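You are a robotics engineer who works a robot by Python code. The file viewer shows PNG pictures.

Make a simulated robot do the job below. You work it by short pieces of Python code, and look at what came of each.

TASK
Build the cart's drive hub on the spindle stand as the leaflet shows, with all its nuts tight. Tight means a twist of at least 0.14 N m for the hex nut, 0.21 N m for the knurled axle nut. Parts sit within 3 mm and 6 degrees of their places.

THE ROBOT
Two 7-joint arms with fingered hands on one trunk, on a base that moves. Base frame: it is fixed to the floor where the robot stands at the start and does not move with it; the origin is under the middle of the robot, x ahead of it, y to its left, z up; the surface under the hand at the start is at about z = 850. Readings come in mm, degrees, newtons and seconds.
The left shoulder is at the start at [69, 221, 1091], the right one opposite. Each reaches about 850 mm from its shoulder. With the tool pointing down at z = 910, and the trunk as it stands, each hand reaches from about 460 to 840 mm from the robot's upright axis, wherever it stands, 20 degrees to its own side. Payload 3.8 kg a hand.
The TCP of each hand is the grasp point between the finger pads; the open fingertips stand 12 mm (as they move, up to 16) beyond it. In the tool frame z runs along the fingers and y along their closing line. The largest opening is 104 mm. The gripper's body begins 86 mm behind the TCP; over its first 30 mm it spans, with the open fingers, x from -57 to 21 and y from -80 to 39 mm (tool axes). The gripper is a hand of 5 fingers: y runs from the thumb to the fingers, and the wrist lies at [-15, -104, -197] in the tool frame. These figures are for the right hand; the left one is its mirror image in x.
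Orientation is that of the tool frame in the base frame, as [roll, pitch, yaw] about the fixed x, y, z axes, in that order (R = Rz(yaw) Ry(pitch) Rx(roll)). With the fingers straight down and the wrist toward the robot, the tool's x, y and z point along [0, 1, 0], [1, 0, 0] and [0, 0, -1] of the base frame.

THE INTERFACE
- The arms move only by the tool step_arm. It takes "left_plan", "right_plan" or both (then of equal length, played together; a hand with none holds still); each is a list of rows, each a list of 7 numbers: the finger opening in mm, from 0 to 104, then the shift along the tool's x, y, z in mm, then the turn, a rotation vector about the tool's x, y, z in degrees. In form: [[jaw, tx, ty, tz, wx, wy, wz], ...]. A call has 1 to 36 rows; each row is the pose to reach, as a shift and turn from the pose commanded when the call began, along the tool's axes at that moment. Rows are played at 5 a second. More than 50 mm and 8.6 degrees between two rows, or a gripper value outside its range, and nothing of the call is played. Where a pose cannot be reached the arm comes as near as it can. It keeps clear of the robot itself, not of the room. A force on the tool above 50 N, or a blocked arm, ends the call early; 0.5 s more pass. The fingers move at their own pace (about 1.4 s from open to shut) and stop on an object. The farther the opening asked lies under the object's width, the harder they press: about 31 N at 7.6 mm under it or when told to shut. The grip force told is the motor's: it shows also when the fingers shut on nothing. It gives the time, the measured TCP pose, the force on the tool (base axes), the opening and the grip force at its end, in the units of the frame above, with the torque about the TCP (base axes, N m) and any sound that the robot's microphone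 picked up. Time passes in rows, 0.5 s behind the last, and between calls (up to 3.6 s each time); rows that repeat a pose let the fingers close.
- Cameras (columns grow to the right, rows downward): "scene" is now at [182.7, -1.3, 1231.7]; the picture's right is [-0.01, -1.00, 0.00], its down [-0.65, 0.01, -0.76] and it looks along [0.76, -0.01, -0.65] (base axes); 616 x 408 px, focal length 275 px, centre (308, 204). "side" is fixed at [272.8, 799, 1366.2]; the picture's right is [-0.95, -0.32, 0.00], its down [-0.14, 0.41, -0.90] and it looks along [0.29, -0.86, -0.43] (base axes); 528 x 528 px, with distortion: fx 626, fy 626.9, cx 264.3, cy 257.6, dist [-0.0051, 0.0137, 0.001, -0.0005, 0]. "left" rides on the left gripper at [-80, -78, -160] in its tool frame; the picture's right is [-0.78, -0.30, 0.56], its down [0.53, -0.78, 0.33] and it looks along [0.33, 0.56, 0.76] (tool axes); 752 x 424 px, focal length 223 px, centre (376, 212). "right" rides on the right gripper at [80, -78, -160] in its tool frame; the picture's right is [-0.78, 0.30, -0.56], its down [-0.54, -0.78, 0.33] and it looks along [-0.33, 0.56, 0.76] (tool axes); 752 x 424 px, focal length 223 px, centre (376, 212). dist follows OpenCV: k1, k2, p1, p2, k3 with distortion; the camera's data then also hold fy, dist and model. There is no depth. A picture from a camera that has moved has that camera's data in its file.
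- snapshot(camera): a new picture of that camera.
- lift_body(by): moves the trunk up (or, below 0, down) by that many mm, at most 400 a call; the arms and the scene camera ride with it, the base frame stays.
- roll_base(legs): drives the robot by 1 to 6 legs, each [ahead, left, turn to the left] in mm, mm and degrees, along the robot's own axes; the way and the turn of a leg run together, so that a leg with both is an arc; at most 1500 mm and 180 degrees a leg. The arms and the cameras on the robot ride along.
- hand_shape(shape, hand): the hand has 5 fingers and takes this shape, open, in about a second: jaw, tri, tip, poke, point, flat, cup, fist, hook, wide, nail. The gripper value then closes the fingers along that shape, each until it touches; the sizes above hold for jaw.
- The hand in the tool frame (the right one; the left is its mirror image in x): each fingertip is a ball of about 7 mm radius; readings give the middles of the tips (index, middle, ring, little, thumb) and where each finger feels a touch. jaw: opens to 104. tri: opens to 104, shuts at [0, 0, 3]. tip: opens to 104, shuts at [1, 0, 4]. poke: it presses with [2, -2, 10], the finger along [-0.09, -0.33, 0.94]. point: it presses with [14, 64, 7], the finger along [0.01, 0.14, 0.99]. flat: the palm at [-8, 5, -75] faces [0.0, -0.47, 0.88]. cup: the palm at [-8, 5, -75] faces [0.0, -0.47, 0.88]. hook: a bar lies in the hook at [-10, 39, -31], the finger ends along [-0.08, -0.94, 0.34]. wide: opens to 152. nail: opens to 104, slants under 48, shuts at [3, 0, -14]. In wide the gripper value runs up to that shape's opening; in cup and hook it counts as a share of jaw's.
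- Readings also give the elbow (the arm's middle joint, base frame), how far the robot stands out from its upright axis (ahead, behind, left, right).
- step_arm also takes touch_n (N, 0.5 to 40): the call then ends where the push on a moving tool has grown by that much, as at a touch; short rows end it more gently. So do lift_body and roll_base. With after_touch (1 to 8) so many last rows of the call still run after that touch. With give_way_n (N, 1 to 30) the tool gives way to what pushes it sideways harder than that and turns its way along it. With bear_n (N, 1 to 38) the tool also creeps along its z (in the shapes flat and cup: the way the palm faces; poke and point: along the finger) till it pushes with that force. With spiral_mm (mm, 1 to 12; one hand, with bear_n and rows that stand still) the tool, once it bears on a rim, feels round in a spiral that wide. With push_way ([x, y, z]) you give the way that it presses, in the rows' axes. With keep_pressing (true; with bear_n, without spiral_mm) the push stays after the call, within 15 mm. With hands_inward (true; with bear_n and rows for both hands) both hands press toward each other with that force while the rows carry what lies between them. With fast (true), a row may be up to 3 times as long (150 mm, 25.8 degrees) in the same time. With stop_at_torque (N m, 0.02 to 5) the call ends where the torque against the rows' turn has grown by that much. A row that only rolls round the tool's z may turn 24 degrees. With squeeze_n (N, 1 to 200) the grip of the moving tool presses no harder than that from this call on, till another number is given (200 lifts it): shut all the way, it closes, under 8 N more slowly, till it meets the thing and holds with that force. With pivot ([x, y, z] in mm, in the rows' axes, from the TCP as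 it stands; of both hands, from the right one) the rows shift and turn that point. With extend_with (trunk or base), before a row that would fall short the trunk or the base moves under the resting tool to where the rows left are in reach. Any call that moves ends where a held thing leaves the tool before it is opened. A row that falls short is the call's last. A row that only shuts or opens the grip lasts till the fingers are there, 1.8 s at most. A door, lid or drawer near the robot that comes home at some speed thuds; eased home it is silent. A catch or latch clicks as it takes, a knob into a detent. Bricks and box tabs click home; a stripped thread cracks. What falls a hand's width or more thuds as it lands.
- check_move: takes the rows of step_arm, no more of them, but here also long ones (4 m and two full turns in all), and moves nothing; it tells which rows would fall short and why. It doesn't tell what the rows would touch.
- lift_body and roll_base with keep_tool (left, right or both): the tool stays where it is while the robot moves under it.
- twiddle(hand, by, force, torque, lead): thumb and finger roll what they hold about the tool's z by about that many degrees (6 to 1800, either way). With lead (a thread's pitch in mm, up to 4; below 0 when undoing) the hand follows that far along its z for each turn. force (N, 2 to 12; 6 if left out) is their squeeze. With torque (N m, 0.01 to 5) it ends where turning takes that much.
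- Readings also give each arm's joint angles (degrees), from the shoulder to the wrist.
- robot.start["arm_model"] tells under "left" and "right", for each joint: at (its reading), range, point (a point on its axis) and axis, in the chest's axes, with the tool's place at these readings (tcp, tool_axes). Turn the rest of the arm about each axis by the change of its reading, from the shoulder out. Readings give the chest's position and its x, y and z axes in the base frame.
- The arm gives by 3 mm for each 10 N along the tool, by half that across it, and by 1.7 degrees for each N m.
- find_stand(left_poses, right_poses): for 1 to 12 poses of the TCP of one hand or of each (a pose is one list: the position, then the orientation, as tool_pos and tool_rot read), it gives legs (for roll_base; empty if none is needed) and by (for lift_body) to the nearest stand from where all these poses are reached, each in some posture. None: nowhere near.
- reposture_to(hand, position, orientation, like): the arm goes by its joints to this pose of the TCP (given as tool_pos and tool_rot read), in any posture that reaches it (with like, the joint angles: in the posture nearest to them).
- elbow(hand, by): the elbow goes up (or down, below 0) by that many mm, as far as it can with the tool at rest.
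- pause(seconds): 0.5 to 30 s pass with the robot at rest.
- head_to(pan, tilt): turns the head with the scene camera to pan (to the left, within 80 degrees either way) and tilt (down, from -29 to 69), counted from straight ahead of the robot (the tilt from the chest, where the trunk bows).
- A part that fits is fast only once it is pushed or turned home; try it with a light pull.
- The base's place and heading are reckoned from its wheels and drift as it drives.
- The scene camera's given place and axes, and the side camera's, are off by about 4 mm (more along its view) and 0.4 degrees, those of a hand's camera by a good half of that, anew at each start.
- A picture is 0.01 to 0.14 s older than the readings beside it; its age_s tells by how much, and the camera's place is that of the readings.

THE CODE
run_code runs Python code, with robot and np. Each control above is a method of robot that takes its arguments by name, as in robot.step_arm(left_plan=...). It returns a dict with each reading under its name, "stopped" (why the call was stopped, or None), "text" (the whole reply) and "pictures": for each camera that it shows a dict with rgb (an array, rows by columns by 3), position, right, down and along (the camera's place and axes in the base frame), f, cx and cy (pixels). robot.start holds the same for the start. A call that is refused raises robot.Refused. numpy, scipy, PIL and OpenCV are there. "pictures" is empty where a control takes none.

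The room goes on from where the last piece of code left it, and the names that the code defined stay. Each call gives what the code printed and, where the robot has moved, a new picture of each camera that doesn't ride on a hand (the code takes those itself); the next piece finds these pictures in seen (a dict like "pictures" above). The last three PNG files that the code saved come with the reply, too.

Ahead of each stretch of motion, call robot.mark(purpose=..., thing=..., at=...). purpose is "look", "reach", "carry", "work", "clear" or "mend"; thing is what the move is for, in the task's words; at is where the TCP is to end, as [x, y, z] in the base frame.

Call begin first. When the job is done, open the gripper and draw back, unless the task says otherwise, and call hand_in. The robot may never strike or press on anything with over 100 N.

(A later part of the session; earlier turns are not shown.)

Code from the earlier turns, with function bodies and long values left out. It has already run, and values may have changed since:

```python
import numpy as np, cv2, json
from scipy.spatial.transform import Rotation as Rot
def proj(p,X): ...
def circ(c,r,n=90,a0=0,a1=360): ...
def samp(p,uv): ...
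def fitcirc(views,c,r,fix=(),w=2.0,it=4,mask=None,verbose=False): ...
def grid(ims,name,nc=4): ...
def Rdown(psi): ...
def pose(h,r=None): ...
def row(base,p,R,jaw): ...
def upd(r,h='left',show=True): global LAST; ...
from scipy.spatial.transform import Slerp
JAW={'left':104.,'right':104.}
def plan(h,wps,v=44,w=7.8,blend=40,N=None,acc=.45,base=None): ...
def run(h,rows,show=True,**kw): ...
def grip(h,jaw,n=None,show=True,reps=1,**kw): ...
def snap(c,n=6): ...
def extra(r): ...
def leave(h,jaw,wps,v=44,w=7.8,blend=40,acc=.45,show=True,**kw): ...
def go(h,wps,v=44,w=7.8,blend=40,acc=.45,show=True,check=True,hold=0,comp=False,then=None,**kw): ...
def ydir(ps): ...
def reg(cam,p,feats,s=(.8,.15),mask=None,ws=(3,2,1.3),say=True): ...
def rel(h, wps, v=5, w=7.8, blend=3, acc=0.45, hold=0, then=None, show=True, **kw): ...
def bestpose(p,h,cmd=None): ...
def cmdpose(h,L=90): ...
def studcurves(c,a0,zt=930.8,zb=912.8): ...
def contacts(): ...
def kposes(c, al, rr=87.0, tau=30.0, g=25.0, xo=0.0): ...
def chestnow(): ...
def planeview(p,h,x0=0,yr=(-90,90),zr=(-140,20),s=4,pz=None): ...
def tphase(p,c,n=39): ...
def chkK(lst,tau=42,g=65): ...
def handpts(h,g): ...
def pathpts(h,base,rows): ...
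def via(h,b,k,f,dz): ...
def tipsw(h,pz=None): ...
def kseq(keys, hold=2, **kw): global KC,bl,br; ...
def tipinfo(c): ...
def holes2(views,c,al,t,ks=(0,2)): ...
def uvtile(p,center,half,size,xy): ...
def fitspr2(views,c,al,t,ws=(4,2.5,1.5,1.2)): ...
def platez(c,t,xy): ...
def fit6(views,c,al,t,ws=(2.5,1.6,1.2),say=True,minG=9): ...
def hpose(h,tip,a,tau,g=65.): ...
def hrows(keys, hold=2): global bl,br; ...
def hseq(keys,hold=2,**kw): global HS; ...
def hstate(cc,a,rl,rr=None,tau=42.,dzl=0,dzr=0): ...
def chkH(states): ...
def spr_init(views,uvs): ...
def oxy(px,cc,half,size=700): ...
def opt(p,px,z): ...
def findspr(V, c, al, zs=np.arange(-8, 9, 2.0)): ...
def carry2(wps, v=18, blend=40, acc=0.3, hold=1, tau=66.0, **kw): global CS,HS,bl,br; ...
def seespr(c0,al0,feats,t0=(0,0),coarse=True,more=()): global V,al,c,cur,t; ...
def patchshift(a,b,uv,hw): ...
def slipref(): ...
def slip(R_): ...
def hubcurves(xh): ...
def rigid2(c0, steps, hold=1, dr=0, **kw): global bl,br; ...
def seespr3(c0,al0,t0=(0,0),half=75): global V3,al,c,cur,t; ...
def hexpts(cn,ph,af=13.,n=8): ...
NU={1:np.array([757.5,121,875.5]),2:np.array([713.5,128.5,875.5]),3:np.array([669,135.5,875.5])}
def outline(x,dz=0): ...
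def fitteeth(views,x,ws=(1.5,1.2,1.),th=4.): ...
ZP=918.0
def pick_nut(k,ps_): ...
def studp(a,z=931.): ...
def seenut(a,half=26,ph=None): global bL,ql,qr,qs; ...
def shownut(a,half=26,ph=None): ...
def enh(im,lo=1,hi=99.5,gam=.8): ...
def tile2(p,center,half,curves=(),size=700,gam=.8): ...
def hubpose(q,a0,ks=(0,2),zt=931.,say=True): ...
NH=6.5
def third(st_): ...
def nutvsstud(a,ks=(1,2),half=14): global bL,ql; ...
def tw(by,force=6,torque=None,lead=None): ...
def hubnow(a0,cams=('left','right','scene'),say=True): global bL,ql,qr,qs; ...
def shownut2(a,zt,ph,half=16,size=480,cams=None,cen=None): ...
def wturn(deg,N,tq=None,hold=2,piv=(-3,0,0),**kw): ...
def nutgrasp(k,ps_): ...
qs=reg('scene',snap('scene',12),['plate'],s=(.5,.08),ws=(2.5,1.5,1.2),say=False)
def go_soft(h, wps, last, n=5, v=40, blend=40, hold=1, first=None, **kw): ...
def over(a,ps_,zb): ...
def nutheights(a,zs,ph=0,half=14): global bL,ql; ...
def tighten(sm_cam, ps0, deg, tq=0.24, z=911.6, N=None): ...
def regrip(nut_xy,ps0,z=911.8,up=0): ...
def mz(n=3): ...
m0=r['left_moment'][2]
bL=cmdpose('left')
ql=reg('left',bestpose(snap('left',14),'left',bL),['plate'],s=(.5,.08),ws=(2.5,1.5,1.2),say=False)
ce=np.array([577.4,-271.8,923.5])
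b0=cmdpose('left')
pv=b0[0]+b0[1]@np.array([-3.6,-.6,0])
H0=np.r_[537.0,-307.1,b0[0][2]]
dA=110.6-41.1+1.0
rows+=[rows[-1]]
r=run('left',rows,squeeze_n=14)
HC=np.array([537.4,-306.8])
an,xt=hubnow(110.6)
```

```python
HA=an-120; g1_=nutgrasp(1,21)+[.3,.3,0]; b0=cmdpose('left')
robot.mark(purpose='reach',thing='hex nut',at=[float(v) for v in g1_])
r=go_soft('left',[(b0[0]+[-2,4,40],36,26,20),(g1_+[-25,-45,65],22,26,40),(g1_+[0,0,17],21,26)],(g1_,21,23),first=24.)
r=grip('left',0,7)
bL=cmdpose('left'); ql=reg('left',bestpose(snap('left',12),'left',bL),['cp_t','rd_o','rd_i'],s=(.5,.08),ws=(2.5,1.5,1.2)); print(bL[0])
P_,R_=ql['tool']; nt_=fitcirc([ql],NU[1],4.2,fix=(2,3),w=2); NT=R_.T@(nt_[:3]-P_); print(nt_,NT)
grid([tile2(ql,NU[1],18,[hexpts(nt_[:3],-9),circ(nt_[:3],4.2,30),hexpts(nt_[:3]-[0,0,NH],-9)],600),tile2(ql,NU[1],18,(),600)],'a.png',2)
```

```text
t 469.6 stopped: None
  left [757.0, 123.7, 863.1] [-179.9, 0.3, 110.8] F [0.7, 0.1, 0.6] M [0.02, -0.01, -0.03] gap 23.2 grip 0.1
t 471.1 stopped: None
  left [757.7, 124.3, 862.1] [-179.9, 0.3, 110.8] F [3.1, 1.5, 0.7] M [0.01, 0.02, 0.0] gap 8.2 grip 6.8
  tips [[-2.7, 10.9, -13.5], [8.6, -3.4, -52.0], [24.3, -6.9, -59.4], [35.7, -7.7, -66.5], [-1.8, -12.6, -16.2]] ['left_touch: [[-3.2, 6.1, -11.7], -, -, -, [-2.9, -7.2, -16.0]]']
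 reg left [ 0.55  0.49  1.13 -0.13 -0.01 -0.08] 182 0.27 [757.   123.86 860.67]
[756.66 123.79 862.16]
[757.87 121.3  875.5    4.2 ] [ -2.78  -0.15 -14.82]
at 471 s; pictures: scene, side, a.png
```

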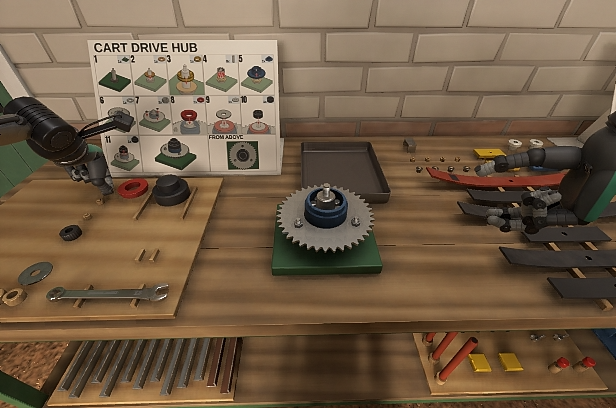

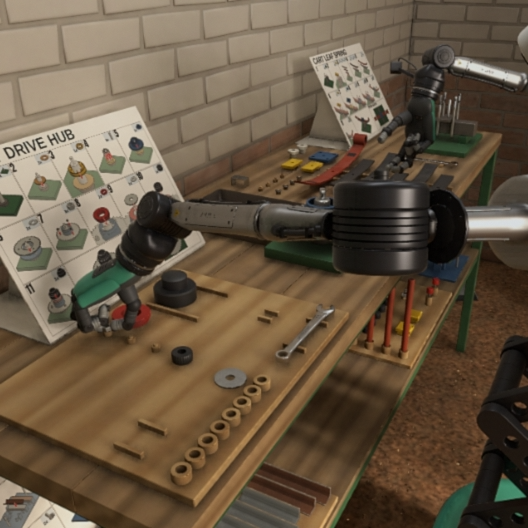

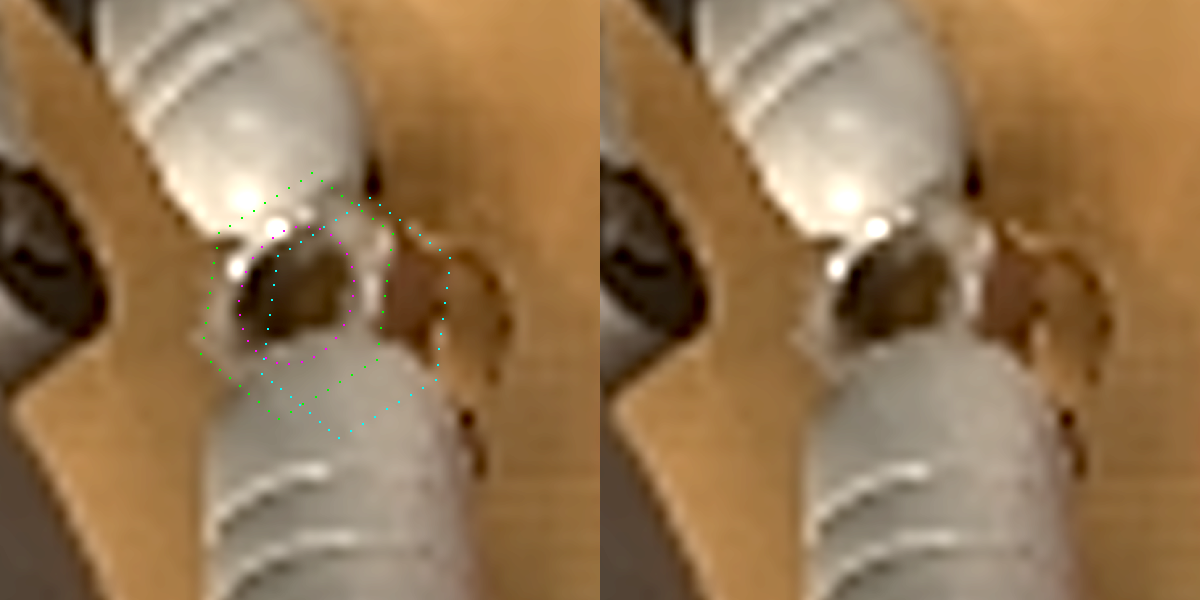

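```python
robot.mark(purpose='mend',thing='hex nut',at=[float(v) for v in bL[0]+[0,0,1.9]])
up=list(bL[1].T@np.array([0,0,1.9]))
r=run('left',[[17.,0,0,0,0,0,0],[17.,*up,0,0,0],[17.,*up,0,0,0],[0.,*up,0,0,0]],squeeze_n=7); extra(r); print(r['left_touch'],r['left_fingertips'][0],r['left_fingertips'][4])
bL=cmdpose('left'); ql=reg('left',bestpose(snap('left',12),'left',bL),['cp_t','rd_o','rd_i'],s=(.5,.08),ws=(2.5,1.5,1.2)); print(bL[0])
P_,R_=ql['tool']; nt_=fitcirc([ql],NU[1],4.2,fix=(2,3),w=2); NT=R_.T@(nt_[:3]-P_); print(nt_,NT)
grid([tile2(ql,NU[1],18,[hexpts(nt_[:3],-9),circ(nt_[:3],4.2,30),hexpts(nt_[:3]-[0,0,NH],-9)],600),tile2(ql,NU[1],18,(),600)],'a.png',2)
HC=np.array([537.5,-306.4])
for ps_ in (-70,-75):
    tgt=over(HA,ps_,935)
    print(ps_,robot.check_move(left_plan=[row(bL,bL[0]+[0,0,50],Rdown(21),0),row(bL,[680,-100,970],Rdown(-25),0),row(bL,tgt+[0,0,30],Rdown(ps_),0),row(bL,tgt,Rdown(ps_),0),row(bL,tgt-[0,0,17],Rdown(ps_),0),row(bL,tgt-[0,0,17],Rdown(-100),0),row(bL,tgt-[0,0,17],Rdown(-115),0),row(bL,tgt-[0,0,17],Rdown(-128),0)])['text'].split('\n')[0])
```

```text
t 473.3 stopped: None
  left [756.7, 124.9, 863.7] [-179.9, 0.3, 110.8] F [-0.1, 0.1, 0.4] M [0.0, 0.0, -0.02] gap 10.4 grip 6.9
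[[-0.4, 4.3, -10.5], None, None, None, [-0.7, -8.3, -10.9]] [-3.4, 10.8, -13.9] [-2.7, -13.0, -15.7]
 reg left [ 1.13 -0.08  0.18 -0.13  0.05 -0.11] 181 0.31 [756.6  123.49 862.78]
[756.74 123.86 864.27]
[756.88 120.08 875.5    4.2 ] [ -3.35  -1.   -12.7 ]
-70 every row is in reach
-75 every row is in reach
at 473 s; pictures: scene, side, a.png
```

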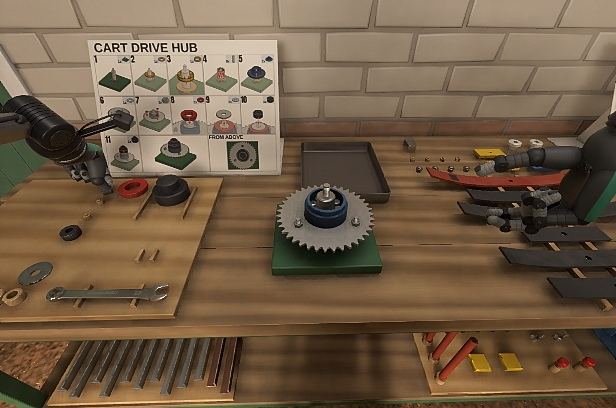

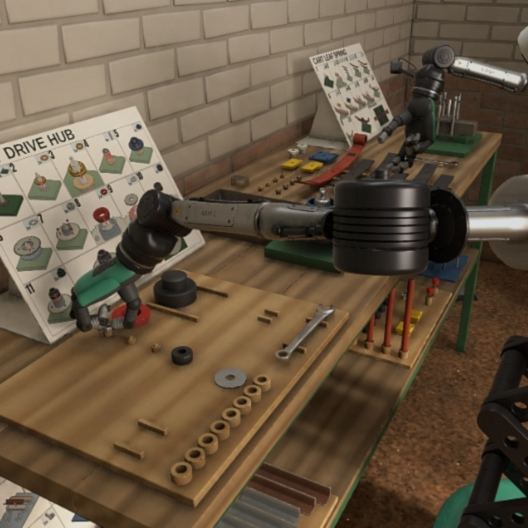

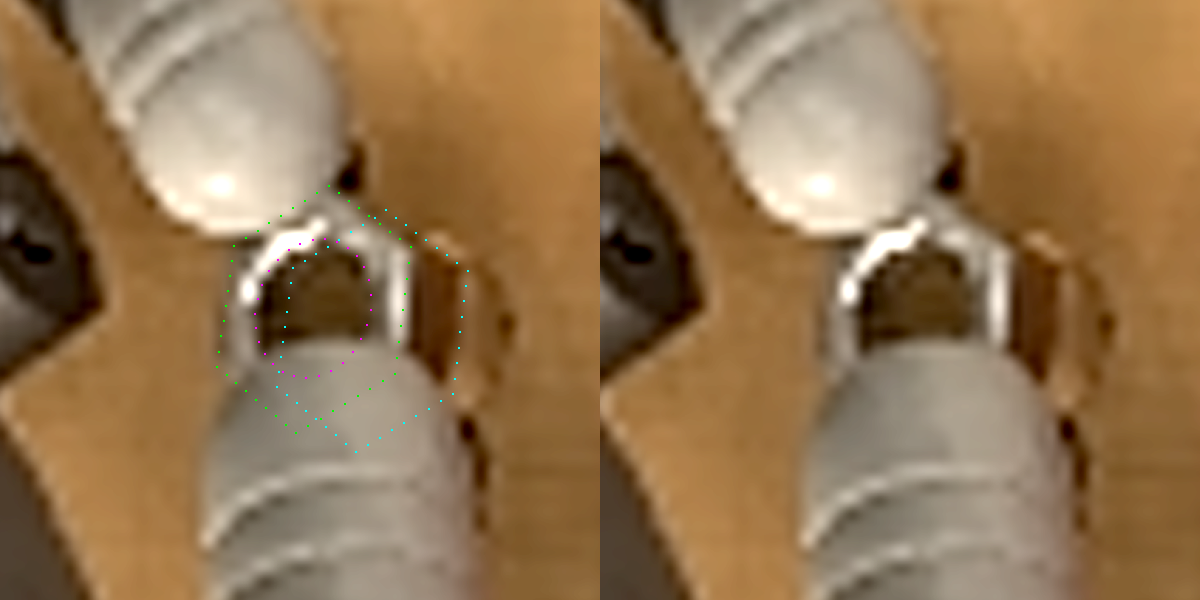

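```python
NT=np.array([-3.7,-1.3,-12.6]); a3_=HA; ps3=-72; tgt=over(a3_,ps3,935); b0=cmdpose('left')
robot.mark(purpose='carry',thing='hex nut',at=[float(v) for v in tgt])
r=go_soft('left',[(b0[0]+[-3,-3,55],16,0,30),(tgt+[45,90,40],ps3+12,0,40),(tgt+[0,0,16],ps3,0)],(tgt,ps3,0))
print(r['left_touch'],r['left_joint angles'])
d_=nutvsstud(a3_,half=18)
```

```text
t 477.8 stopped: None
  left [595.4, -316.2, 929.1] [-179.8, 0.2, 18.0] F [-0.2, -0.8, 0.4] M [0.0, -0.01, 0.02] gap 7.7 grip 7.0
[[0.2, 4.7, -8.7], None, None, None, [0.1, -7.7, -7.2]] [113.6, 25.3, -99.7, 82.6, 105.7, -50.2, -7.6]
neck [ 537.05 -307.89]
 stud 1 [ 517.97 -256.74  931.      3.79] r 54.59 ang -9.53
 stud 2 [ 502.93 -349.09  931.      4.29] r 53.50 ang -9.63
cmd [ 594.78 -315.27  928.55] read [ 595.4 -316.2  929.1] cam [ 595.33 -315.85  929.24] 
stud [ 590.43 -315.94] [ 590.4  -316.89] nut [ 591.43 -315.77  941.84] fit [ 590.74 -316.22] [ -4.5   -1.09 -12.6 ] 
needed shift [-1.02 -0.64] (fit: [-0.32 -0.19] )
at 478 s; pictures: scene, side, a.png
```

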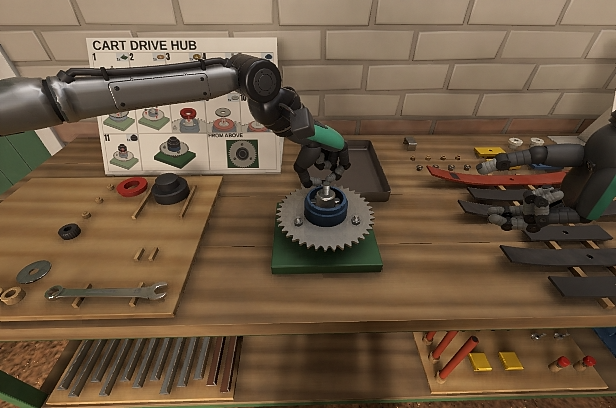

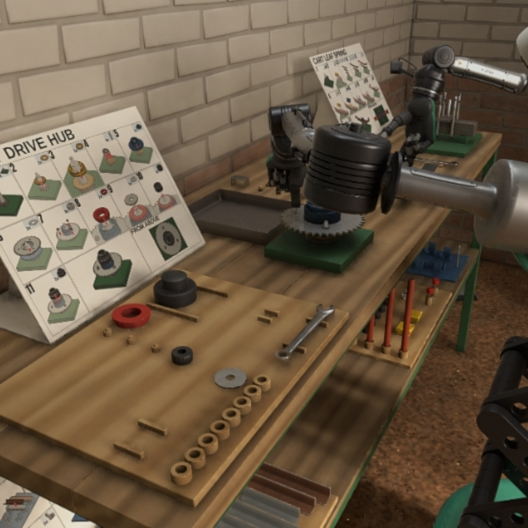

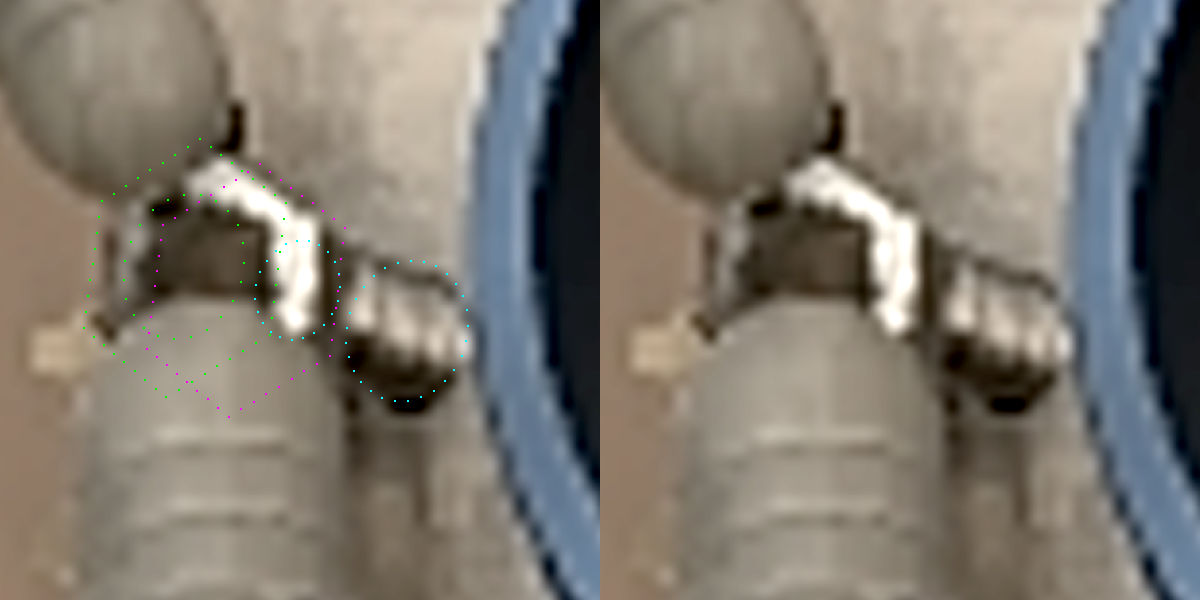

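```python
robot.mark(purpose='work',thing='hex nut',at=[float(v) for v in bL[0]+[-.8,-.6,-12]])
r=rel('left',[([-.8,-.6,-1.5],0,0),([-.8,-.6,-15],0,0)],v=1.5,blend=.5,touch_n=2.5,hold=1,squeeze_n=4)
print(r['left_touch'],r['left_fingertips'][0],r['left_fingertips'][4])
d_=nutvsstud(a3_,half=18)
```

```text
t 480.3 stopped: stopped in row 10 (left hand): the force on the tool changed by as much as was asked; the commanded pose now lies on the row's line, as far along as the tool got
  left [594.4, -316.1, 920.2] [-179.8, 0.2, 18.0] F [-0.3, 0.2, 1.2] M [0.03, -0.01, 0.01] gap 8.1 grip 4.1
  >> stopped in row 10 (left hand): the force on the tool changed by as much as was asked; the commanded pose now lies on the row's line, as far along as the tool got
[[0.7, 5.2, -8.0], None, None, None, [0.3, -7.6, -8.0]] [-3.3, 9.2, -14.6] [-3.1, -14.9, -14.8]
neck [ 536.93 -307.73]
 stud 1 [ 517.84 -256.61  931.      3.8 ] r 54.56 ang -9.53
 stud 2 [ 503.44 -350.29  931.      2.91] r 54.15 ang -8.20
cmd [ 593.96 -315.98  920.04] read [ 594.4 -316.1  920.2] cam [ 594.55 -316.13  919.78] 
stud [ 591.77 -315.92] [ 590.38 -316.07] nut [ 590.66 -316.05  932.39] fit [ 590.64 -314.81] [ -3.33  -2.49 -12.6 ] 
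needed shift [0.42 0.05] (fit: [ 0.44 -1.19] )
at 480 s; pictures: scene, side, a.png
```

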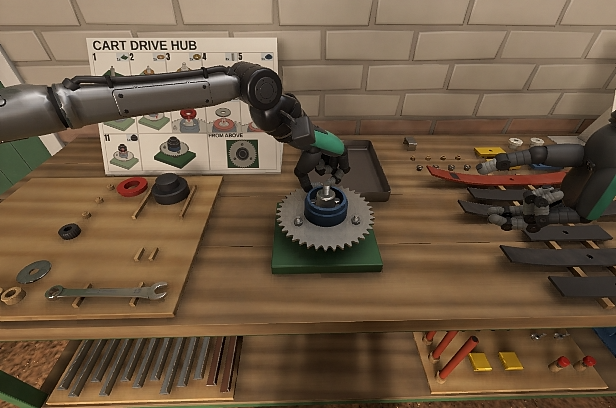

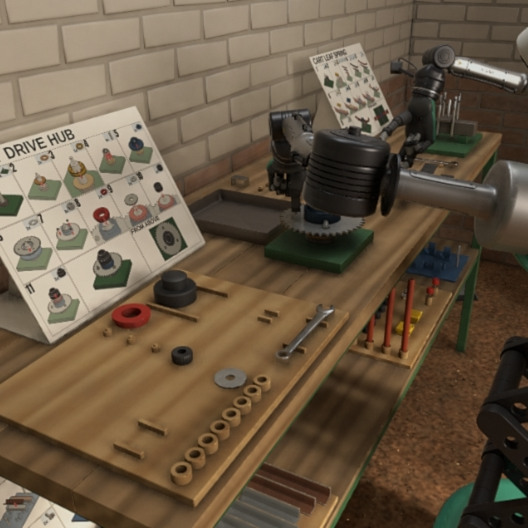

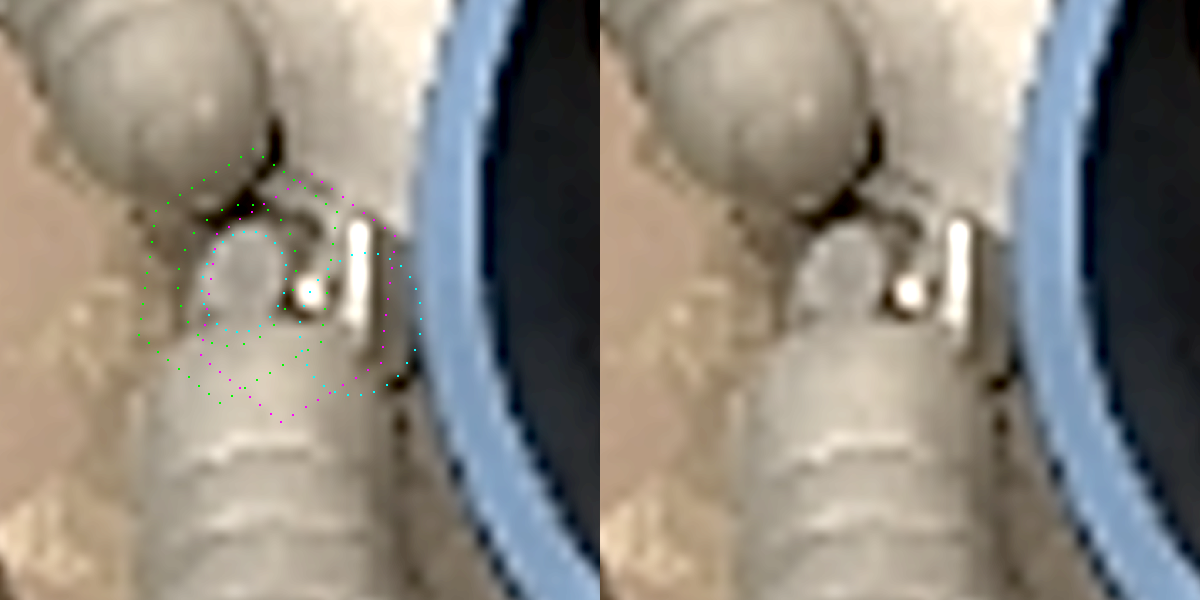

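```python
robot.mark(purpose='work',thing='hex nut',at=[float(v) for v in bL[0]+[0,0,-8]])
dn=list(bL[1].T@np.array([0,0,-3.0]))
r=run('left',[[15.,0,0,0,0,0,0],[15.,*dn,0,0,0]])
r=tw(800,6,0.22,2.0)
def nutfit(q,xy,z=923.5,say=True):
    # search the hexagon's height and phase by the edge strength along its outline
    best=[]
    for zz in np.arange(z-1.5,z+4.1,.25):
        for ph in range(0,60,2):
            s=0
            for P3 in (hexpts(np.r_[xy,zz],ph,n=6),):
                u_=proj(q,P3); c_=proj(q,np.r_[xy,zz]); n=u_-c_; n/=np.linalg.norm(n,axis=1)[:,None]
                s+=np.minimum(np.linalg.norm(samp(q,u_+.6*n)-samp(q,u_-.6*n),axis=-1),50).mean()
            best.append((s,zz,ph))
    best.sort(reverse=True)
    if say: print(np.round(best[:5],1).tolist())
    return best[0][1:]
bL=cmdpose('left'); ql=reg('left',bestpose(snap('left',14),'left',bL),['plate'],s=(.5,.08),ws=(2.5,1.5,1.2),say=False)
st3=fitcirc([ql],np.r_[590.4,-316.3,931],3.0,fix=(2,3),w=2.); print(st3,bL[0],ql['tool'][0])
zz,ph=nutfit(ql,st3[:2]); ce=np.r_[st3[:2],zz]
grid([tile2(ql,ce,14,[hexpts(ce,ph),hexpts(ce-[0,0,5.5],ph),circ(st3[:3],3,20)],600),tile2(ql,ce,14,(),600)],'a.png',2)
```

```text
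t 481.8 stopped: None
  left [594.3, -316.8, 917.9] [-179.8, 0.2, 18.0] F [0.3, 0.6, -0.6] M [0.02, 0.02, -0.03] gap 15.7 grip 0.1
t 531.4 stopped: None
  left [594.5, -314.8, 913.8] [-179.8, 0.2, 18.0] F [1.0, -0.3, -0.3] M [0.0, 0.0, 0.0] gap 15.5 grip 0.0
  >> fingers rolled: 799.0
  >> strokes: 24
[-2.4, 14.2, -13.0] [-3.1, -16.4, -16.2] None [112.1, 25.4, -100.1, 83.1, 104.3, -48.8, -7.3]
[ 591.17 -316.24  931.      3.  ] [ 594.02 -315.85  913.43] [ 594.87 -315.53  913.28]
[[32.2, 924.8, 18.0], [32.2, 924.8, 20.0], [31.7, 925.0, 20.0], [31.7, 925.0, 22.0], [31.5, 925.2, 18.0]]
at 531 s; pictures: scene, side, a.png
```

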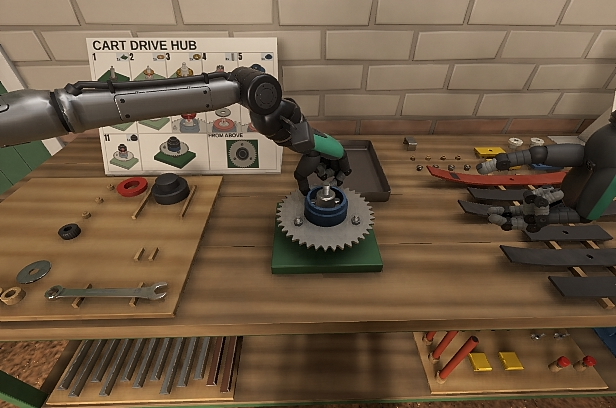

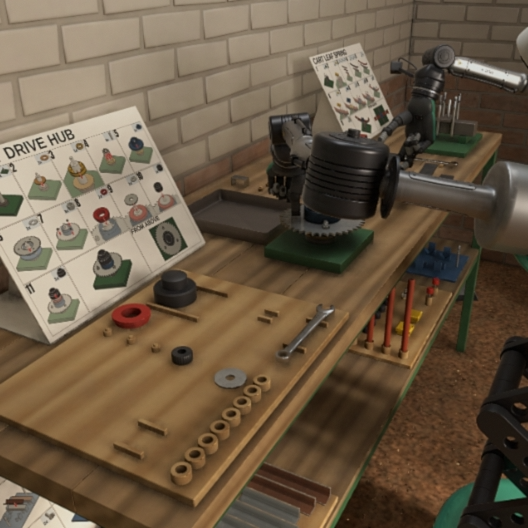

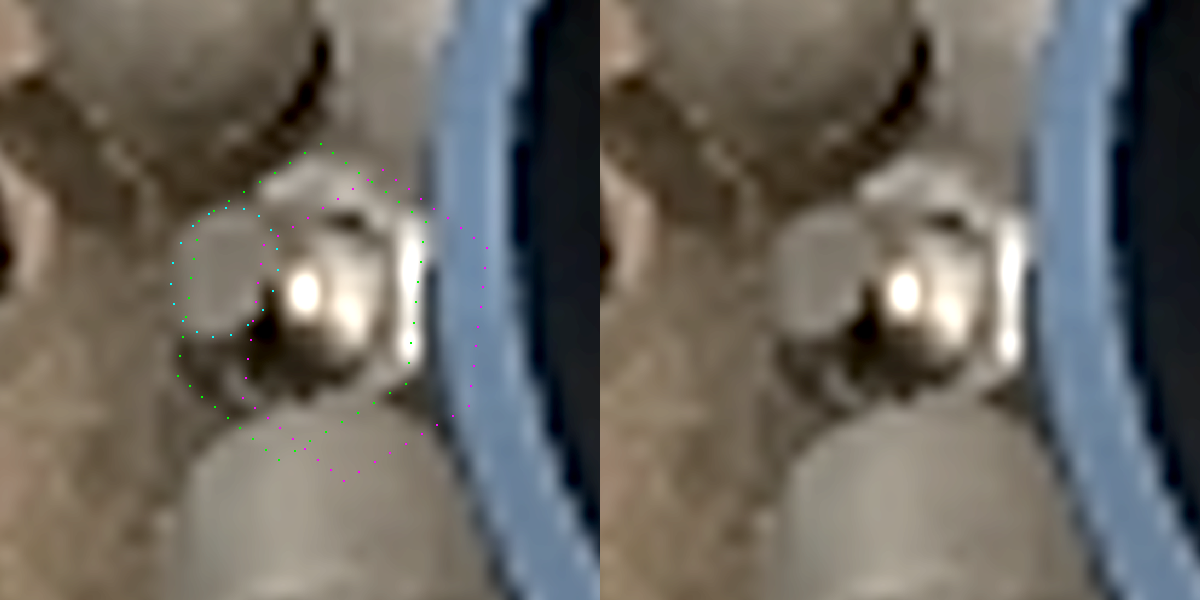

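```python
for a_ in (HA+120,HA+240):
    s_=fitcirc([ql],np.r_[np.array([537.0,-307.7])+54.1*ydir(a_)[:2],931],3.0,fix=(2,3),w=2.); print(s_); nutfit(ql,s_[:2])
def stroke(nut_xy,ps0,z=911.9,deg=30):
    p_=np.r_[nut_xy,z]-Rdown(ps0)@np.array([-3.3,-.6,0])
    robot.mark(purpose='work',thing='hex nut',at=[float(v) for v in p_])
    r=go('left',[(p_,ps0,JAW['left']+3.5)],v=2,then=0,squeeze_n=30); print(r['left_touch'],r['left_fingertips'][0],r['left_fingertips'][4])
    return wturn(deg,int(deg/3),.2,piv=(-3.3,-.6,0))
NXY=np.array([590.7,-316.3])
r=stroke(NXY,-71)
def seephase(xy):
    global ql,bL
    bL=cmdpose('left'); ql=reg('left',bestpose(snap('left',14),'left',bL),['plate'],s=(.5,.08),ws=(2.5,1.5,1.2),say=False)
    st3=fitcirc([ql],np.r_[xy,931],3.0,fix=(2,3),w=2.); print(st3,bL[0],ql['tool'][0])
    zz,ph=nutfit(ql,st3[:2]); ce=np.r_[st3[:2],zz]
    grid([tile2(ql,ce,14,[hexpts(ce,ph),hexpts(ce-[0,0,5.5],ph),circ(st3[:3],3,20)],600),tile2(ql,ce,14,(),600)],'a.png',2)
seephase(NXY)
```

```text
[ 518.08 -257.38  931.      3.  ]
[[48.3, 923.5, 6.0], [48.1, 924.8, 6.0], [48.0, 924.0, 10.0], [48.0, 923.8, 6.0], [48.0, 924.2, 10.0]]
[ 503.65 -349.96  931.      3.  ]
[[43.3, 924.0, 54.0], [42.9, 924.0, 58.0], [42.4, 924.2, 56.0], [42.4, 923.0, 2.0], [42.0, 924.0, 56.0]]
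  meas-cmd [0.48 1.05 0.37]
t 533.7 stopped: None
  left [593.5, -316.7, 913.8] [-180.0, 0.0, 19.1] F [-1.1, 0.1, 2.1] M [-0.01, 0.01, -0.04] gap 7.0 grip 30.2
[[0.3, 4.6, -8.5], None, None, None, [0.1, -7.8, -8.1]] [-3.2, 11.2, -13.7] [-3.3, -13.1, -15.2]
t 536.2 stopped: None
  left [594.7, -316.5, 912.8] [180.0, 0.0, -11.1] F [0.1, -0.1, 3.0] M [0.04, 0.03, -0.02] gap 6.0 grip 29.8
   [[-0.2, 5.0, -7.9], None, None, None, [0.5, -8.5, -8.6]] [-3.9, 9.9, -12.8] [-3.3, -13.1, -15.2] [-0.04, 0.31, 3.19]
[ 590.71 -314.86  931.      3.  ] [ 593.84 -317.41  911.92] [ 593.84 -316.15  912.35]
[[20.5, 926.0, 0.0], [20.3, 926.2, 2.0], [20.2, 926.0, 2.0], [20.2, 926.2, 4.0], [19.9, 925.8, 10.0]]
at 536 s; pictures: scene, side, a.png
```

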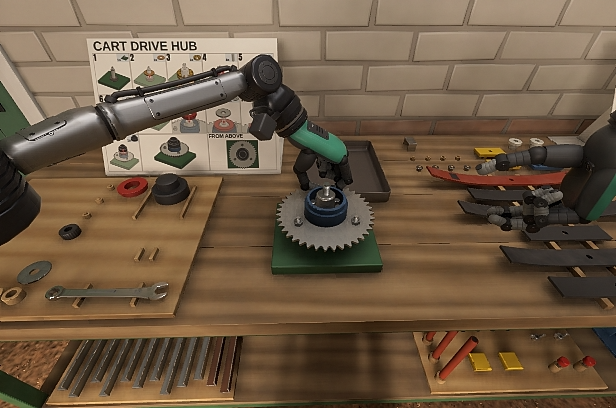

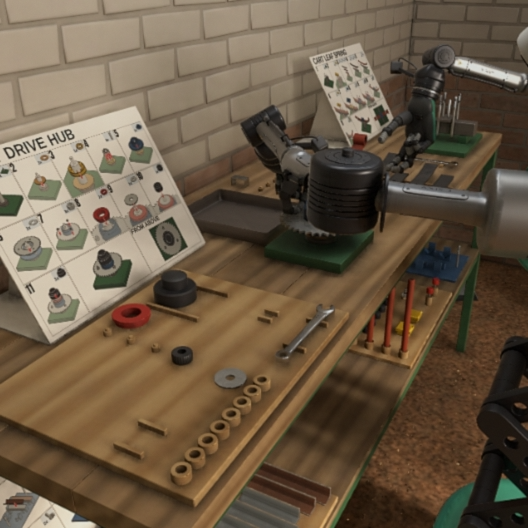

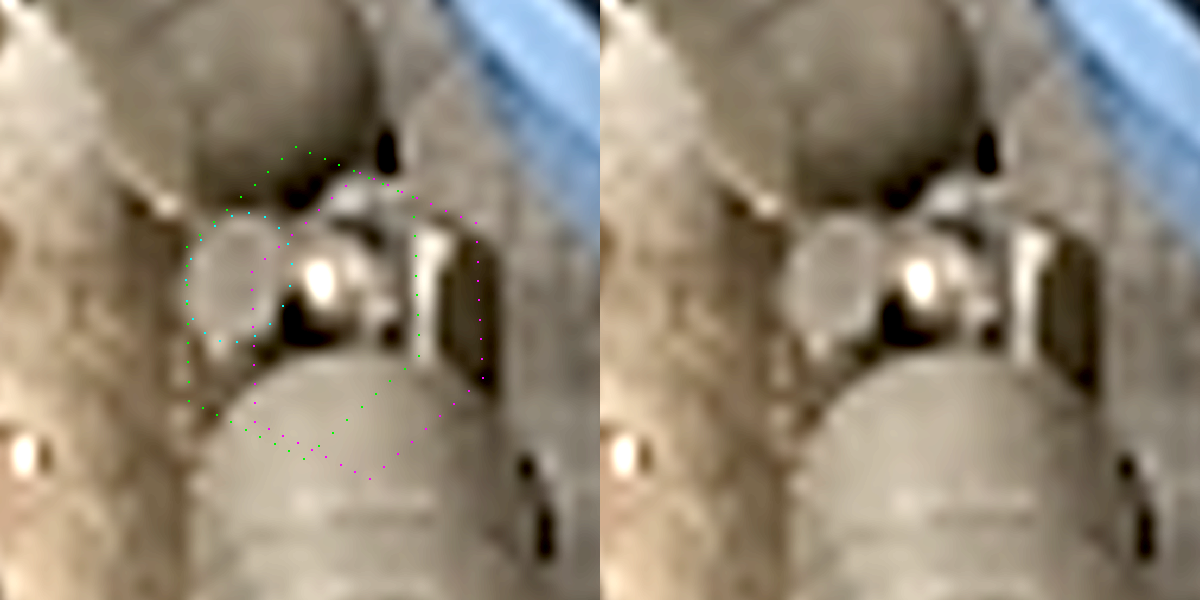

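```python
robot.mark(purpose='work',thing='hex nut',at=[float(v) for v in bL[0]])
def psinow():
    R_=pose('left')[1]; return np.degrees(np.arctan2(R_[1,1],R_[0,1]))
r=wturn(27,6,.19,hold=1,piv=(-3.3,-.6,0))
for i in range(4):
    if r['stopped'] or r['left_moment'][2]>.06: break
    r=regrip(NXY+[0,.5],psinow()+60,z=912.2)
    r=wturn(30,6,.19,hold=1,piv=(-3.3,-.6,0))
    if r['stopped'] or r['left_moment'][2]>.06: break
    r=wturn(30,6,.19,hold=1,piv=(-3.3,-.6,0))
print(psinow()); seephase(NXY)
```

```text
t 537.9 stopped: None
  left [591.4, -319.2, 913.2] [179.8, -0.1, -38.1] F [-1.8, 1.6, 2.9] M [0.03, -0.03, -0.01] gap 5.9 grip 29.7
   [[-1.6, 4.9, -7.3], None, None, None, [0.0, -7.2, -8.4]] [-3.9, 9.9, -12.8] [-3.3, -13.1, -15.2] None
t 543.2 stopped: None
  left [593.9, -315.6, 913.9] [180.0, 0.0, 21.9] F [0.1, -0.1, 2.3] M [0.02, 0.03, -0.03] gap 6.5 grip 30.1
[[-0.8, 5.4, -8.3], None, None, None, [-0.9, -7.5, -9.5]] [-2.5, 9.8, -12.3] [-3.3, -13.1, -15.2]
t 544.9 stopped: None
  left [593.8, -316.7, 914.8] [-180.0, 0.0, -8.2] F [0.6, -1.0, 3.1] M [0.0, 0.03, 0.01] gap 5.8 grip 30.3
   [[-2.0, 5.1, -8.5], None, None, None, [-1.5, -7.5, -8.3]] [-2.5, 9.8, -12.3] [-3.3, -13.1, -15.2] None
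t 546.6 stopped: None
  left [593.2, -318.1, 913.4] [179.6, 0.0, -38.0] F [3.9, -3.5, 4.4] M [0.03, 0.0, -0.02] gap 5.7 grip 30.7
   [[-1.7, 5.5, -7.4], None, None, None, [-1.0, -8.1, -9.0]] [-2.5, 9.8, -12.3] [-3.3, -13.1, -15.2] None
t 551.9 stopped: None
  left [594.4, -314.9, 914.6] [180.0, 0.0, 22.0] F [-0.5, 0.2, 2.6] M [0.05, 0.01, -0.01] gap 5.6 grip 30.0
[[0.5, 5.1, -7.9], None, None, None, [-1.9, -8.5, -8.1]] [-4.0, 10.0, -13.4] [-3.3, -13.1, -15.2]
t 553.5 stopped: None
  left [593.9, -316.2, 913.8] [-179.9, 0.1, -7.8] F [1.8, -2.9, 3.5] M [0.07, 0.06, 0.03] gap 5.6 grip 29.9
   [[-0.8, 5.0, -8.5], None, None, None, [-1.0, -7.7, -7.9]] [-3.2, 9.6, -13.3] [-3.3, -13.1, -15.2] None
t 555.0 stopped: None
  left [592.4, -318.4, 913.7] [179.8, 0.1, -38.2] F [1.5, -0.7, 3.1] M [0.05, -0.03, 0.01] gap 5.4 grip 30.4
   [[-1.3, 4.6, -8.0], None, None, None, [-1.5, -7.4, -8.2]] [-3.2, 9.6, -13.3] [-3.3, -13.1, -15.2] None
t 559.9 stopped: None
  left [593.9, -315.7, 913.2] [-179.9, 0.2, 22.0] F [0.6, 1.1, 3.1] M [0.04, 0.01, 0.0] gap 5.7 grip 30.1
[[-1.8, 5.1, -7.7], None, None, None, [-1.1, -8.6, -9.2]] [-3.2, 9.6, -13.3] [-3.3, -13.1, -15.2]
t 561.5 stopped: None
  left [593.6, -317.4, 914.3] [-180.0, 0.0, -8.1] F [2.5, -2.3, 1.0] M [0.0, 0.01, 0.05] gap 5.0 grip 29.8
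   [[-1.8, 5.5, -6.9], None, None, None, [-0.5, -7.6, -8.0]] [-4.1, 9.8, -12.7] [-3.3, -13.1, -15.2] None
t 563.1 stopped: None
  left [592.0, -318.9, 913.3] [179.6, 0.1, -38.4] F [1.4, -0.7, 4.3] M [0.0, 0.02, -0.01] gap 5.0 grip 30.2
   [[-2.1, 4.9, -8.3], None, None, None, [-0.3, -8.4, -8.0]] [-4.1, 9.8, -12.7] [-3.3, -13.1, -15.2] None
t 568.3 stopped: None
  left [593.0, -315.1, 914.3] [179.9, 0.1, 21.4] F [0.2, 0.2, 1.8] M [-0.01, 0.0, -0.03] gap 6.1 grip 29.9
[[-0.8, 4.4, -6.7], None, None, None, [-0.8, -7.8, -8.1]] [-4.1, 9.7, -13.3] [-3.3, -13.1, -15.2]
t 570.0 stopped: None
  left [593.7, -316.6, 913.8] [179.8, 0.1, -8.4] F [2.9, -1.8, 3.3] M [0.04, 0.03, -0.01] gap 5.4 grip 30.3
   [[-1.9, 5.3, -6.9], None, None, None, [-0.7, -8.0, -7.7]] [-4.1, 9.7, -13.3] [-3.3, -13.1, -15.2] None
t 571.6 stopped: None
  left [591.9, -318.4, 914.0] [179.5, -0.1, -38.4] F [1.0, 0.4, 4.3] M [0.0, 0.01, 0.01] gap 5.3 grip 29.8
   [[-2.6, 4.7, -7.3], None, None, None, [-1.2, -8.3, -7.8]] [-4.1, 9.7, -13.3] [-3.3, -13.1, -15.2] None
-128.40087268633596
[ 589.9  -315.07  931.      3.  ] [ 592.73 -318.23  912.31] [ 592.04 -317.45  913.22]
[[13.3, 926.5, 34.0], [13.0, 926.5, 38.0], [12.9, 926.5, 36.0], [12.7, 926.2, 34.0], [12.7, 926.2, 38.0]]
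at 572 s; pictures: scene, side, a.png
```

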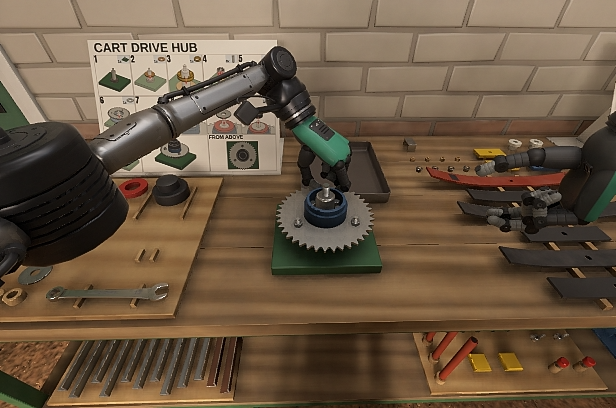

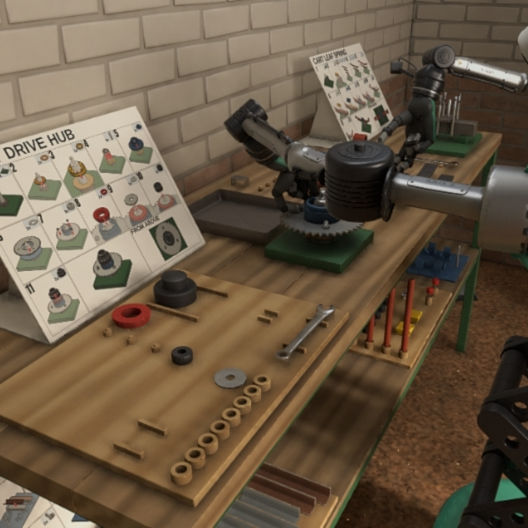

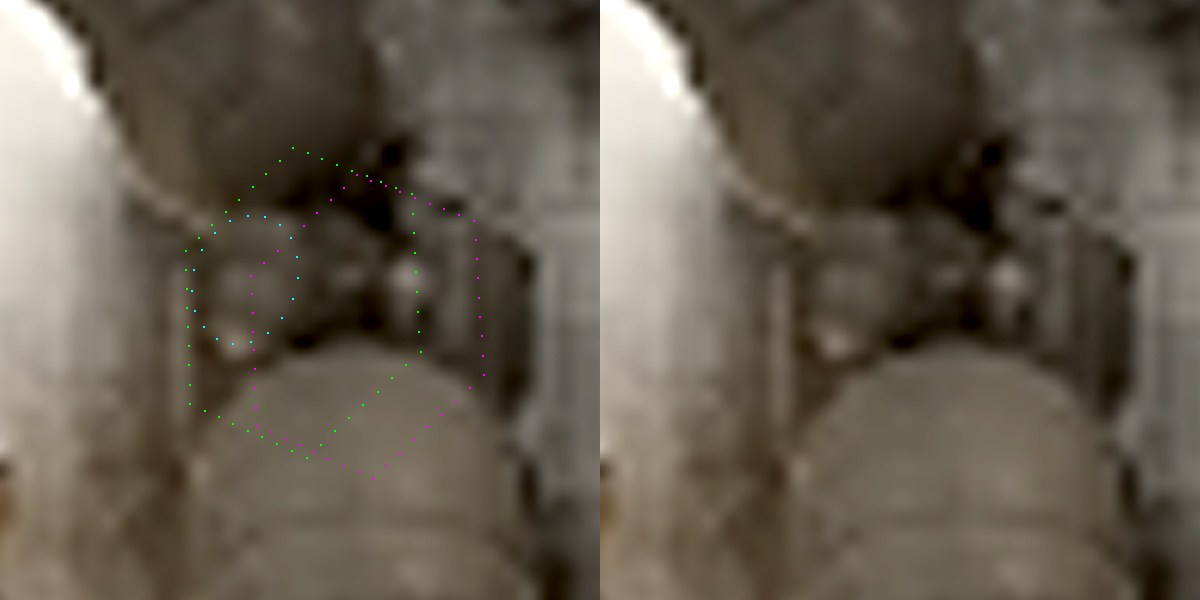

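```python
r=regrip(NXY+[-.5,.8],psinow()+60,z=911.9)
r=wturn(30,8,.19,hold=1,piv=(-3.3,-.6,0))
if not (r['stopped'] or r['left_moment'][2]>.06): r=wturn(30,8,.19,hold=1,piv=(-3.3,-.6,0))
print(psinow()); seephase(NXY)
```

```text
t 576.0 stopped: None
  left [593.9, -315.0, 911.6] [-180.0, 0.1, 21.3] F [1.9, -1.6, 0.6] M [-0.02, 0.03, -0.02] gap 7.0 grip 30.0
[[-0.5, 4.4, -6.8], None, None, None, [-1.5, -8.6, -8.1]] [-3.4, 9.3, -12.8] [-3.4, -14.4, -15.7]
t 578.2 stopped: None
  left [594.8, -316.7, 913.0] [179.9, -0.1, -8.5] F [3.4, -0.6, 1.8] M [0.05, 0.05, 0.03] gap 3.6 grip 30.0
   [[-1.6, 4.5, -7.5], None, None, None, [-1.9, -8.8, -7.5]] [-3.0, 8.9, -12.5] [-2.9, -13.0, -15.1] None
t 580.2 stopped: None
  left [591.5, -318.3, 912.8] [179.8, -0.1, -38.4] F [-0.8, -2.2, 0.4] M [0.02, 0.01, 0.03] gap 3.4 grip 13.5
   [[0.6, 4.7, -7.0], None, None, None, [-1.3, -7.5, -7.0]] [-3.0, 8.9, -12.5] [-2.9, -13.0, -15.1] None
-128.40034906709093
[ 588.49 -315.59  931.      3.  ] [ 592.42 -318.17  911.68] [ 591.45 -318.28  912.37]
[[14.3, 926.5, 34.0], [14.1, 926.5, 32.0], [13.8, 926.8, 34.0], [13.3, 926.8, 32.0], [13.1, 925.2, 28.0]]
at 580 s; pictures: scene, side, a.png
```

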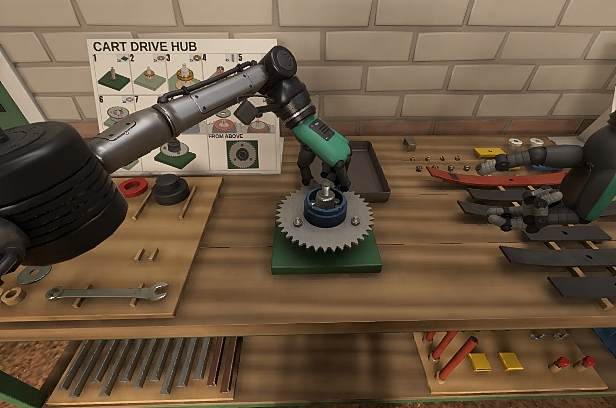

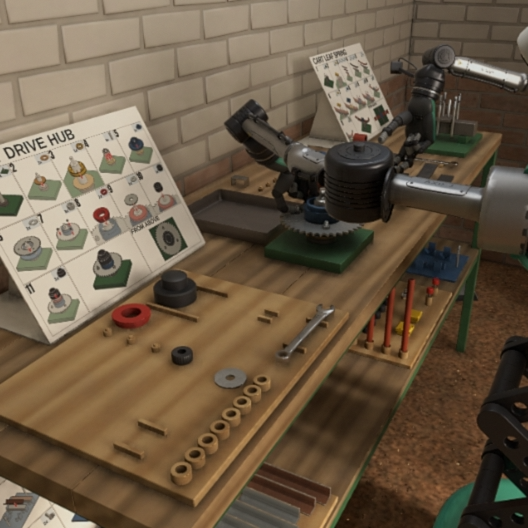

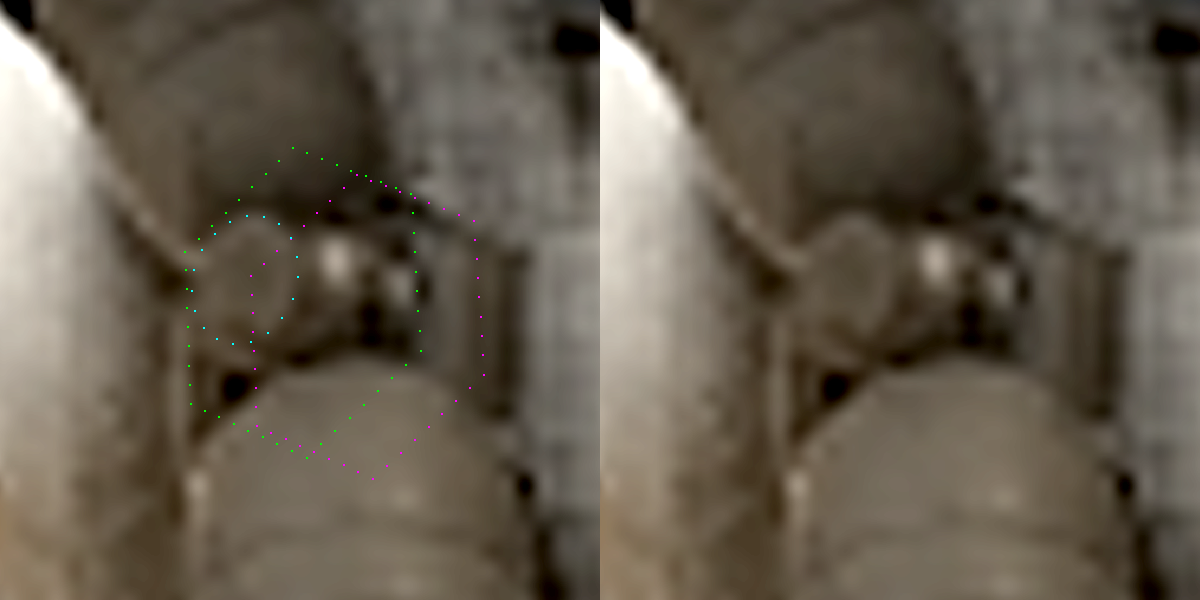

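```python
p_=np.r_[NXY,934]-Rdown(-80)@np.array([-3.3,-.6,0]); b0=cmdpose('left')
robot.mark(purpose='look',thing='hex nut',at=[float(v) for v in p_])
r=leave('left',22,[(b0[0]+[0,0,8],-120,28,4),(p_,-80,32)],v=6)
an,xt=hubnow(HA); print(an)
ql=reg('left',bestpose(snap('left',30),'left',bL),['plate'],s=(.5,.08),ws=(2.5,1.5,1.2),say=False)
ims=[];ims2=[]
for k in range(3):
    s_=fitcirc([ql],np.r_[xt[:2]+54.1*ydir(an+120*k)[:2],931],3.0,fix=(2,3),w=2.); print(s_); zz,ph=nutfit(ql,s_[:2]); ce=np.r_[s_[:2],zz]
    ims.append(tile2(ql,np.r_[s_[:2],924],13,[hexpts(ce,ph),hexpts(np.r_[s_[:2],ZP],ph),circ(s_[:3],3,20)],480)); ims2.append(tile2(ql,np.r_[s_[:2],924],13,(),480))
grid(ims+ims2,'a.png',3)
```

```text
t 583.4 stopped: None
  left [594.1, -316.3, 933.8] [-180.0, 0.2, 9.9] F [0.5, 0.1, 0.2] M [-0.02, 0.0, -0.01] gap 31.3 grip 0.1
teeth [ 536.35 -306.87  917.57    0.19    0.21  -36.14] 1791 0.21
-8.443955762788175
[ 590.21 -315.61  931.      3.  ]
[[27.9, 923.2, 18.0], [27.8, 923.0, 20.0], [27.4, 923.0, 18.0], [27.4, 923.2, 38.0], [27.4, 923.0, 38.0]]
[ 516.35 -257.08  931.      3.  ]
[[46.1, 922.0, 12.0], [46.1, 925.2, 2.0], [46.1, 925.5, 2.0], [46.0, 925.0, 2.0], [45.9, 922.2, 16.0]]
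[ 502.61 -350.39  931.      3.  ]
[[43.6, 922.8, 2.0], [43.4, 922.5, 2.0], [43.3, 924.2, 54.0], [43.3, 924.2, 46.0], [43.3, 924.5, 52.0]]
at 583 s; pictures: scene, side, a.png
```

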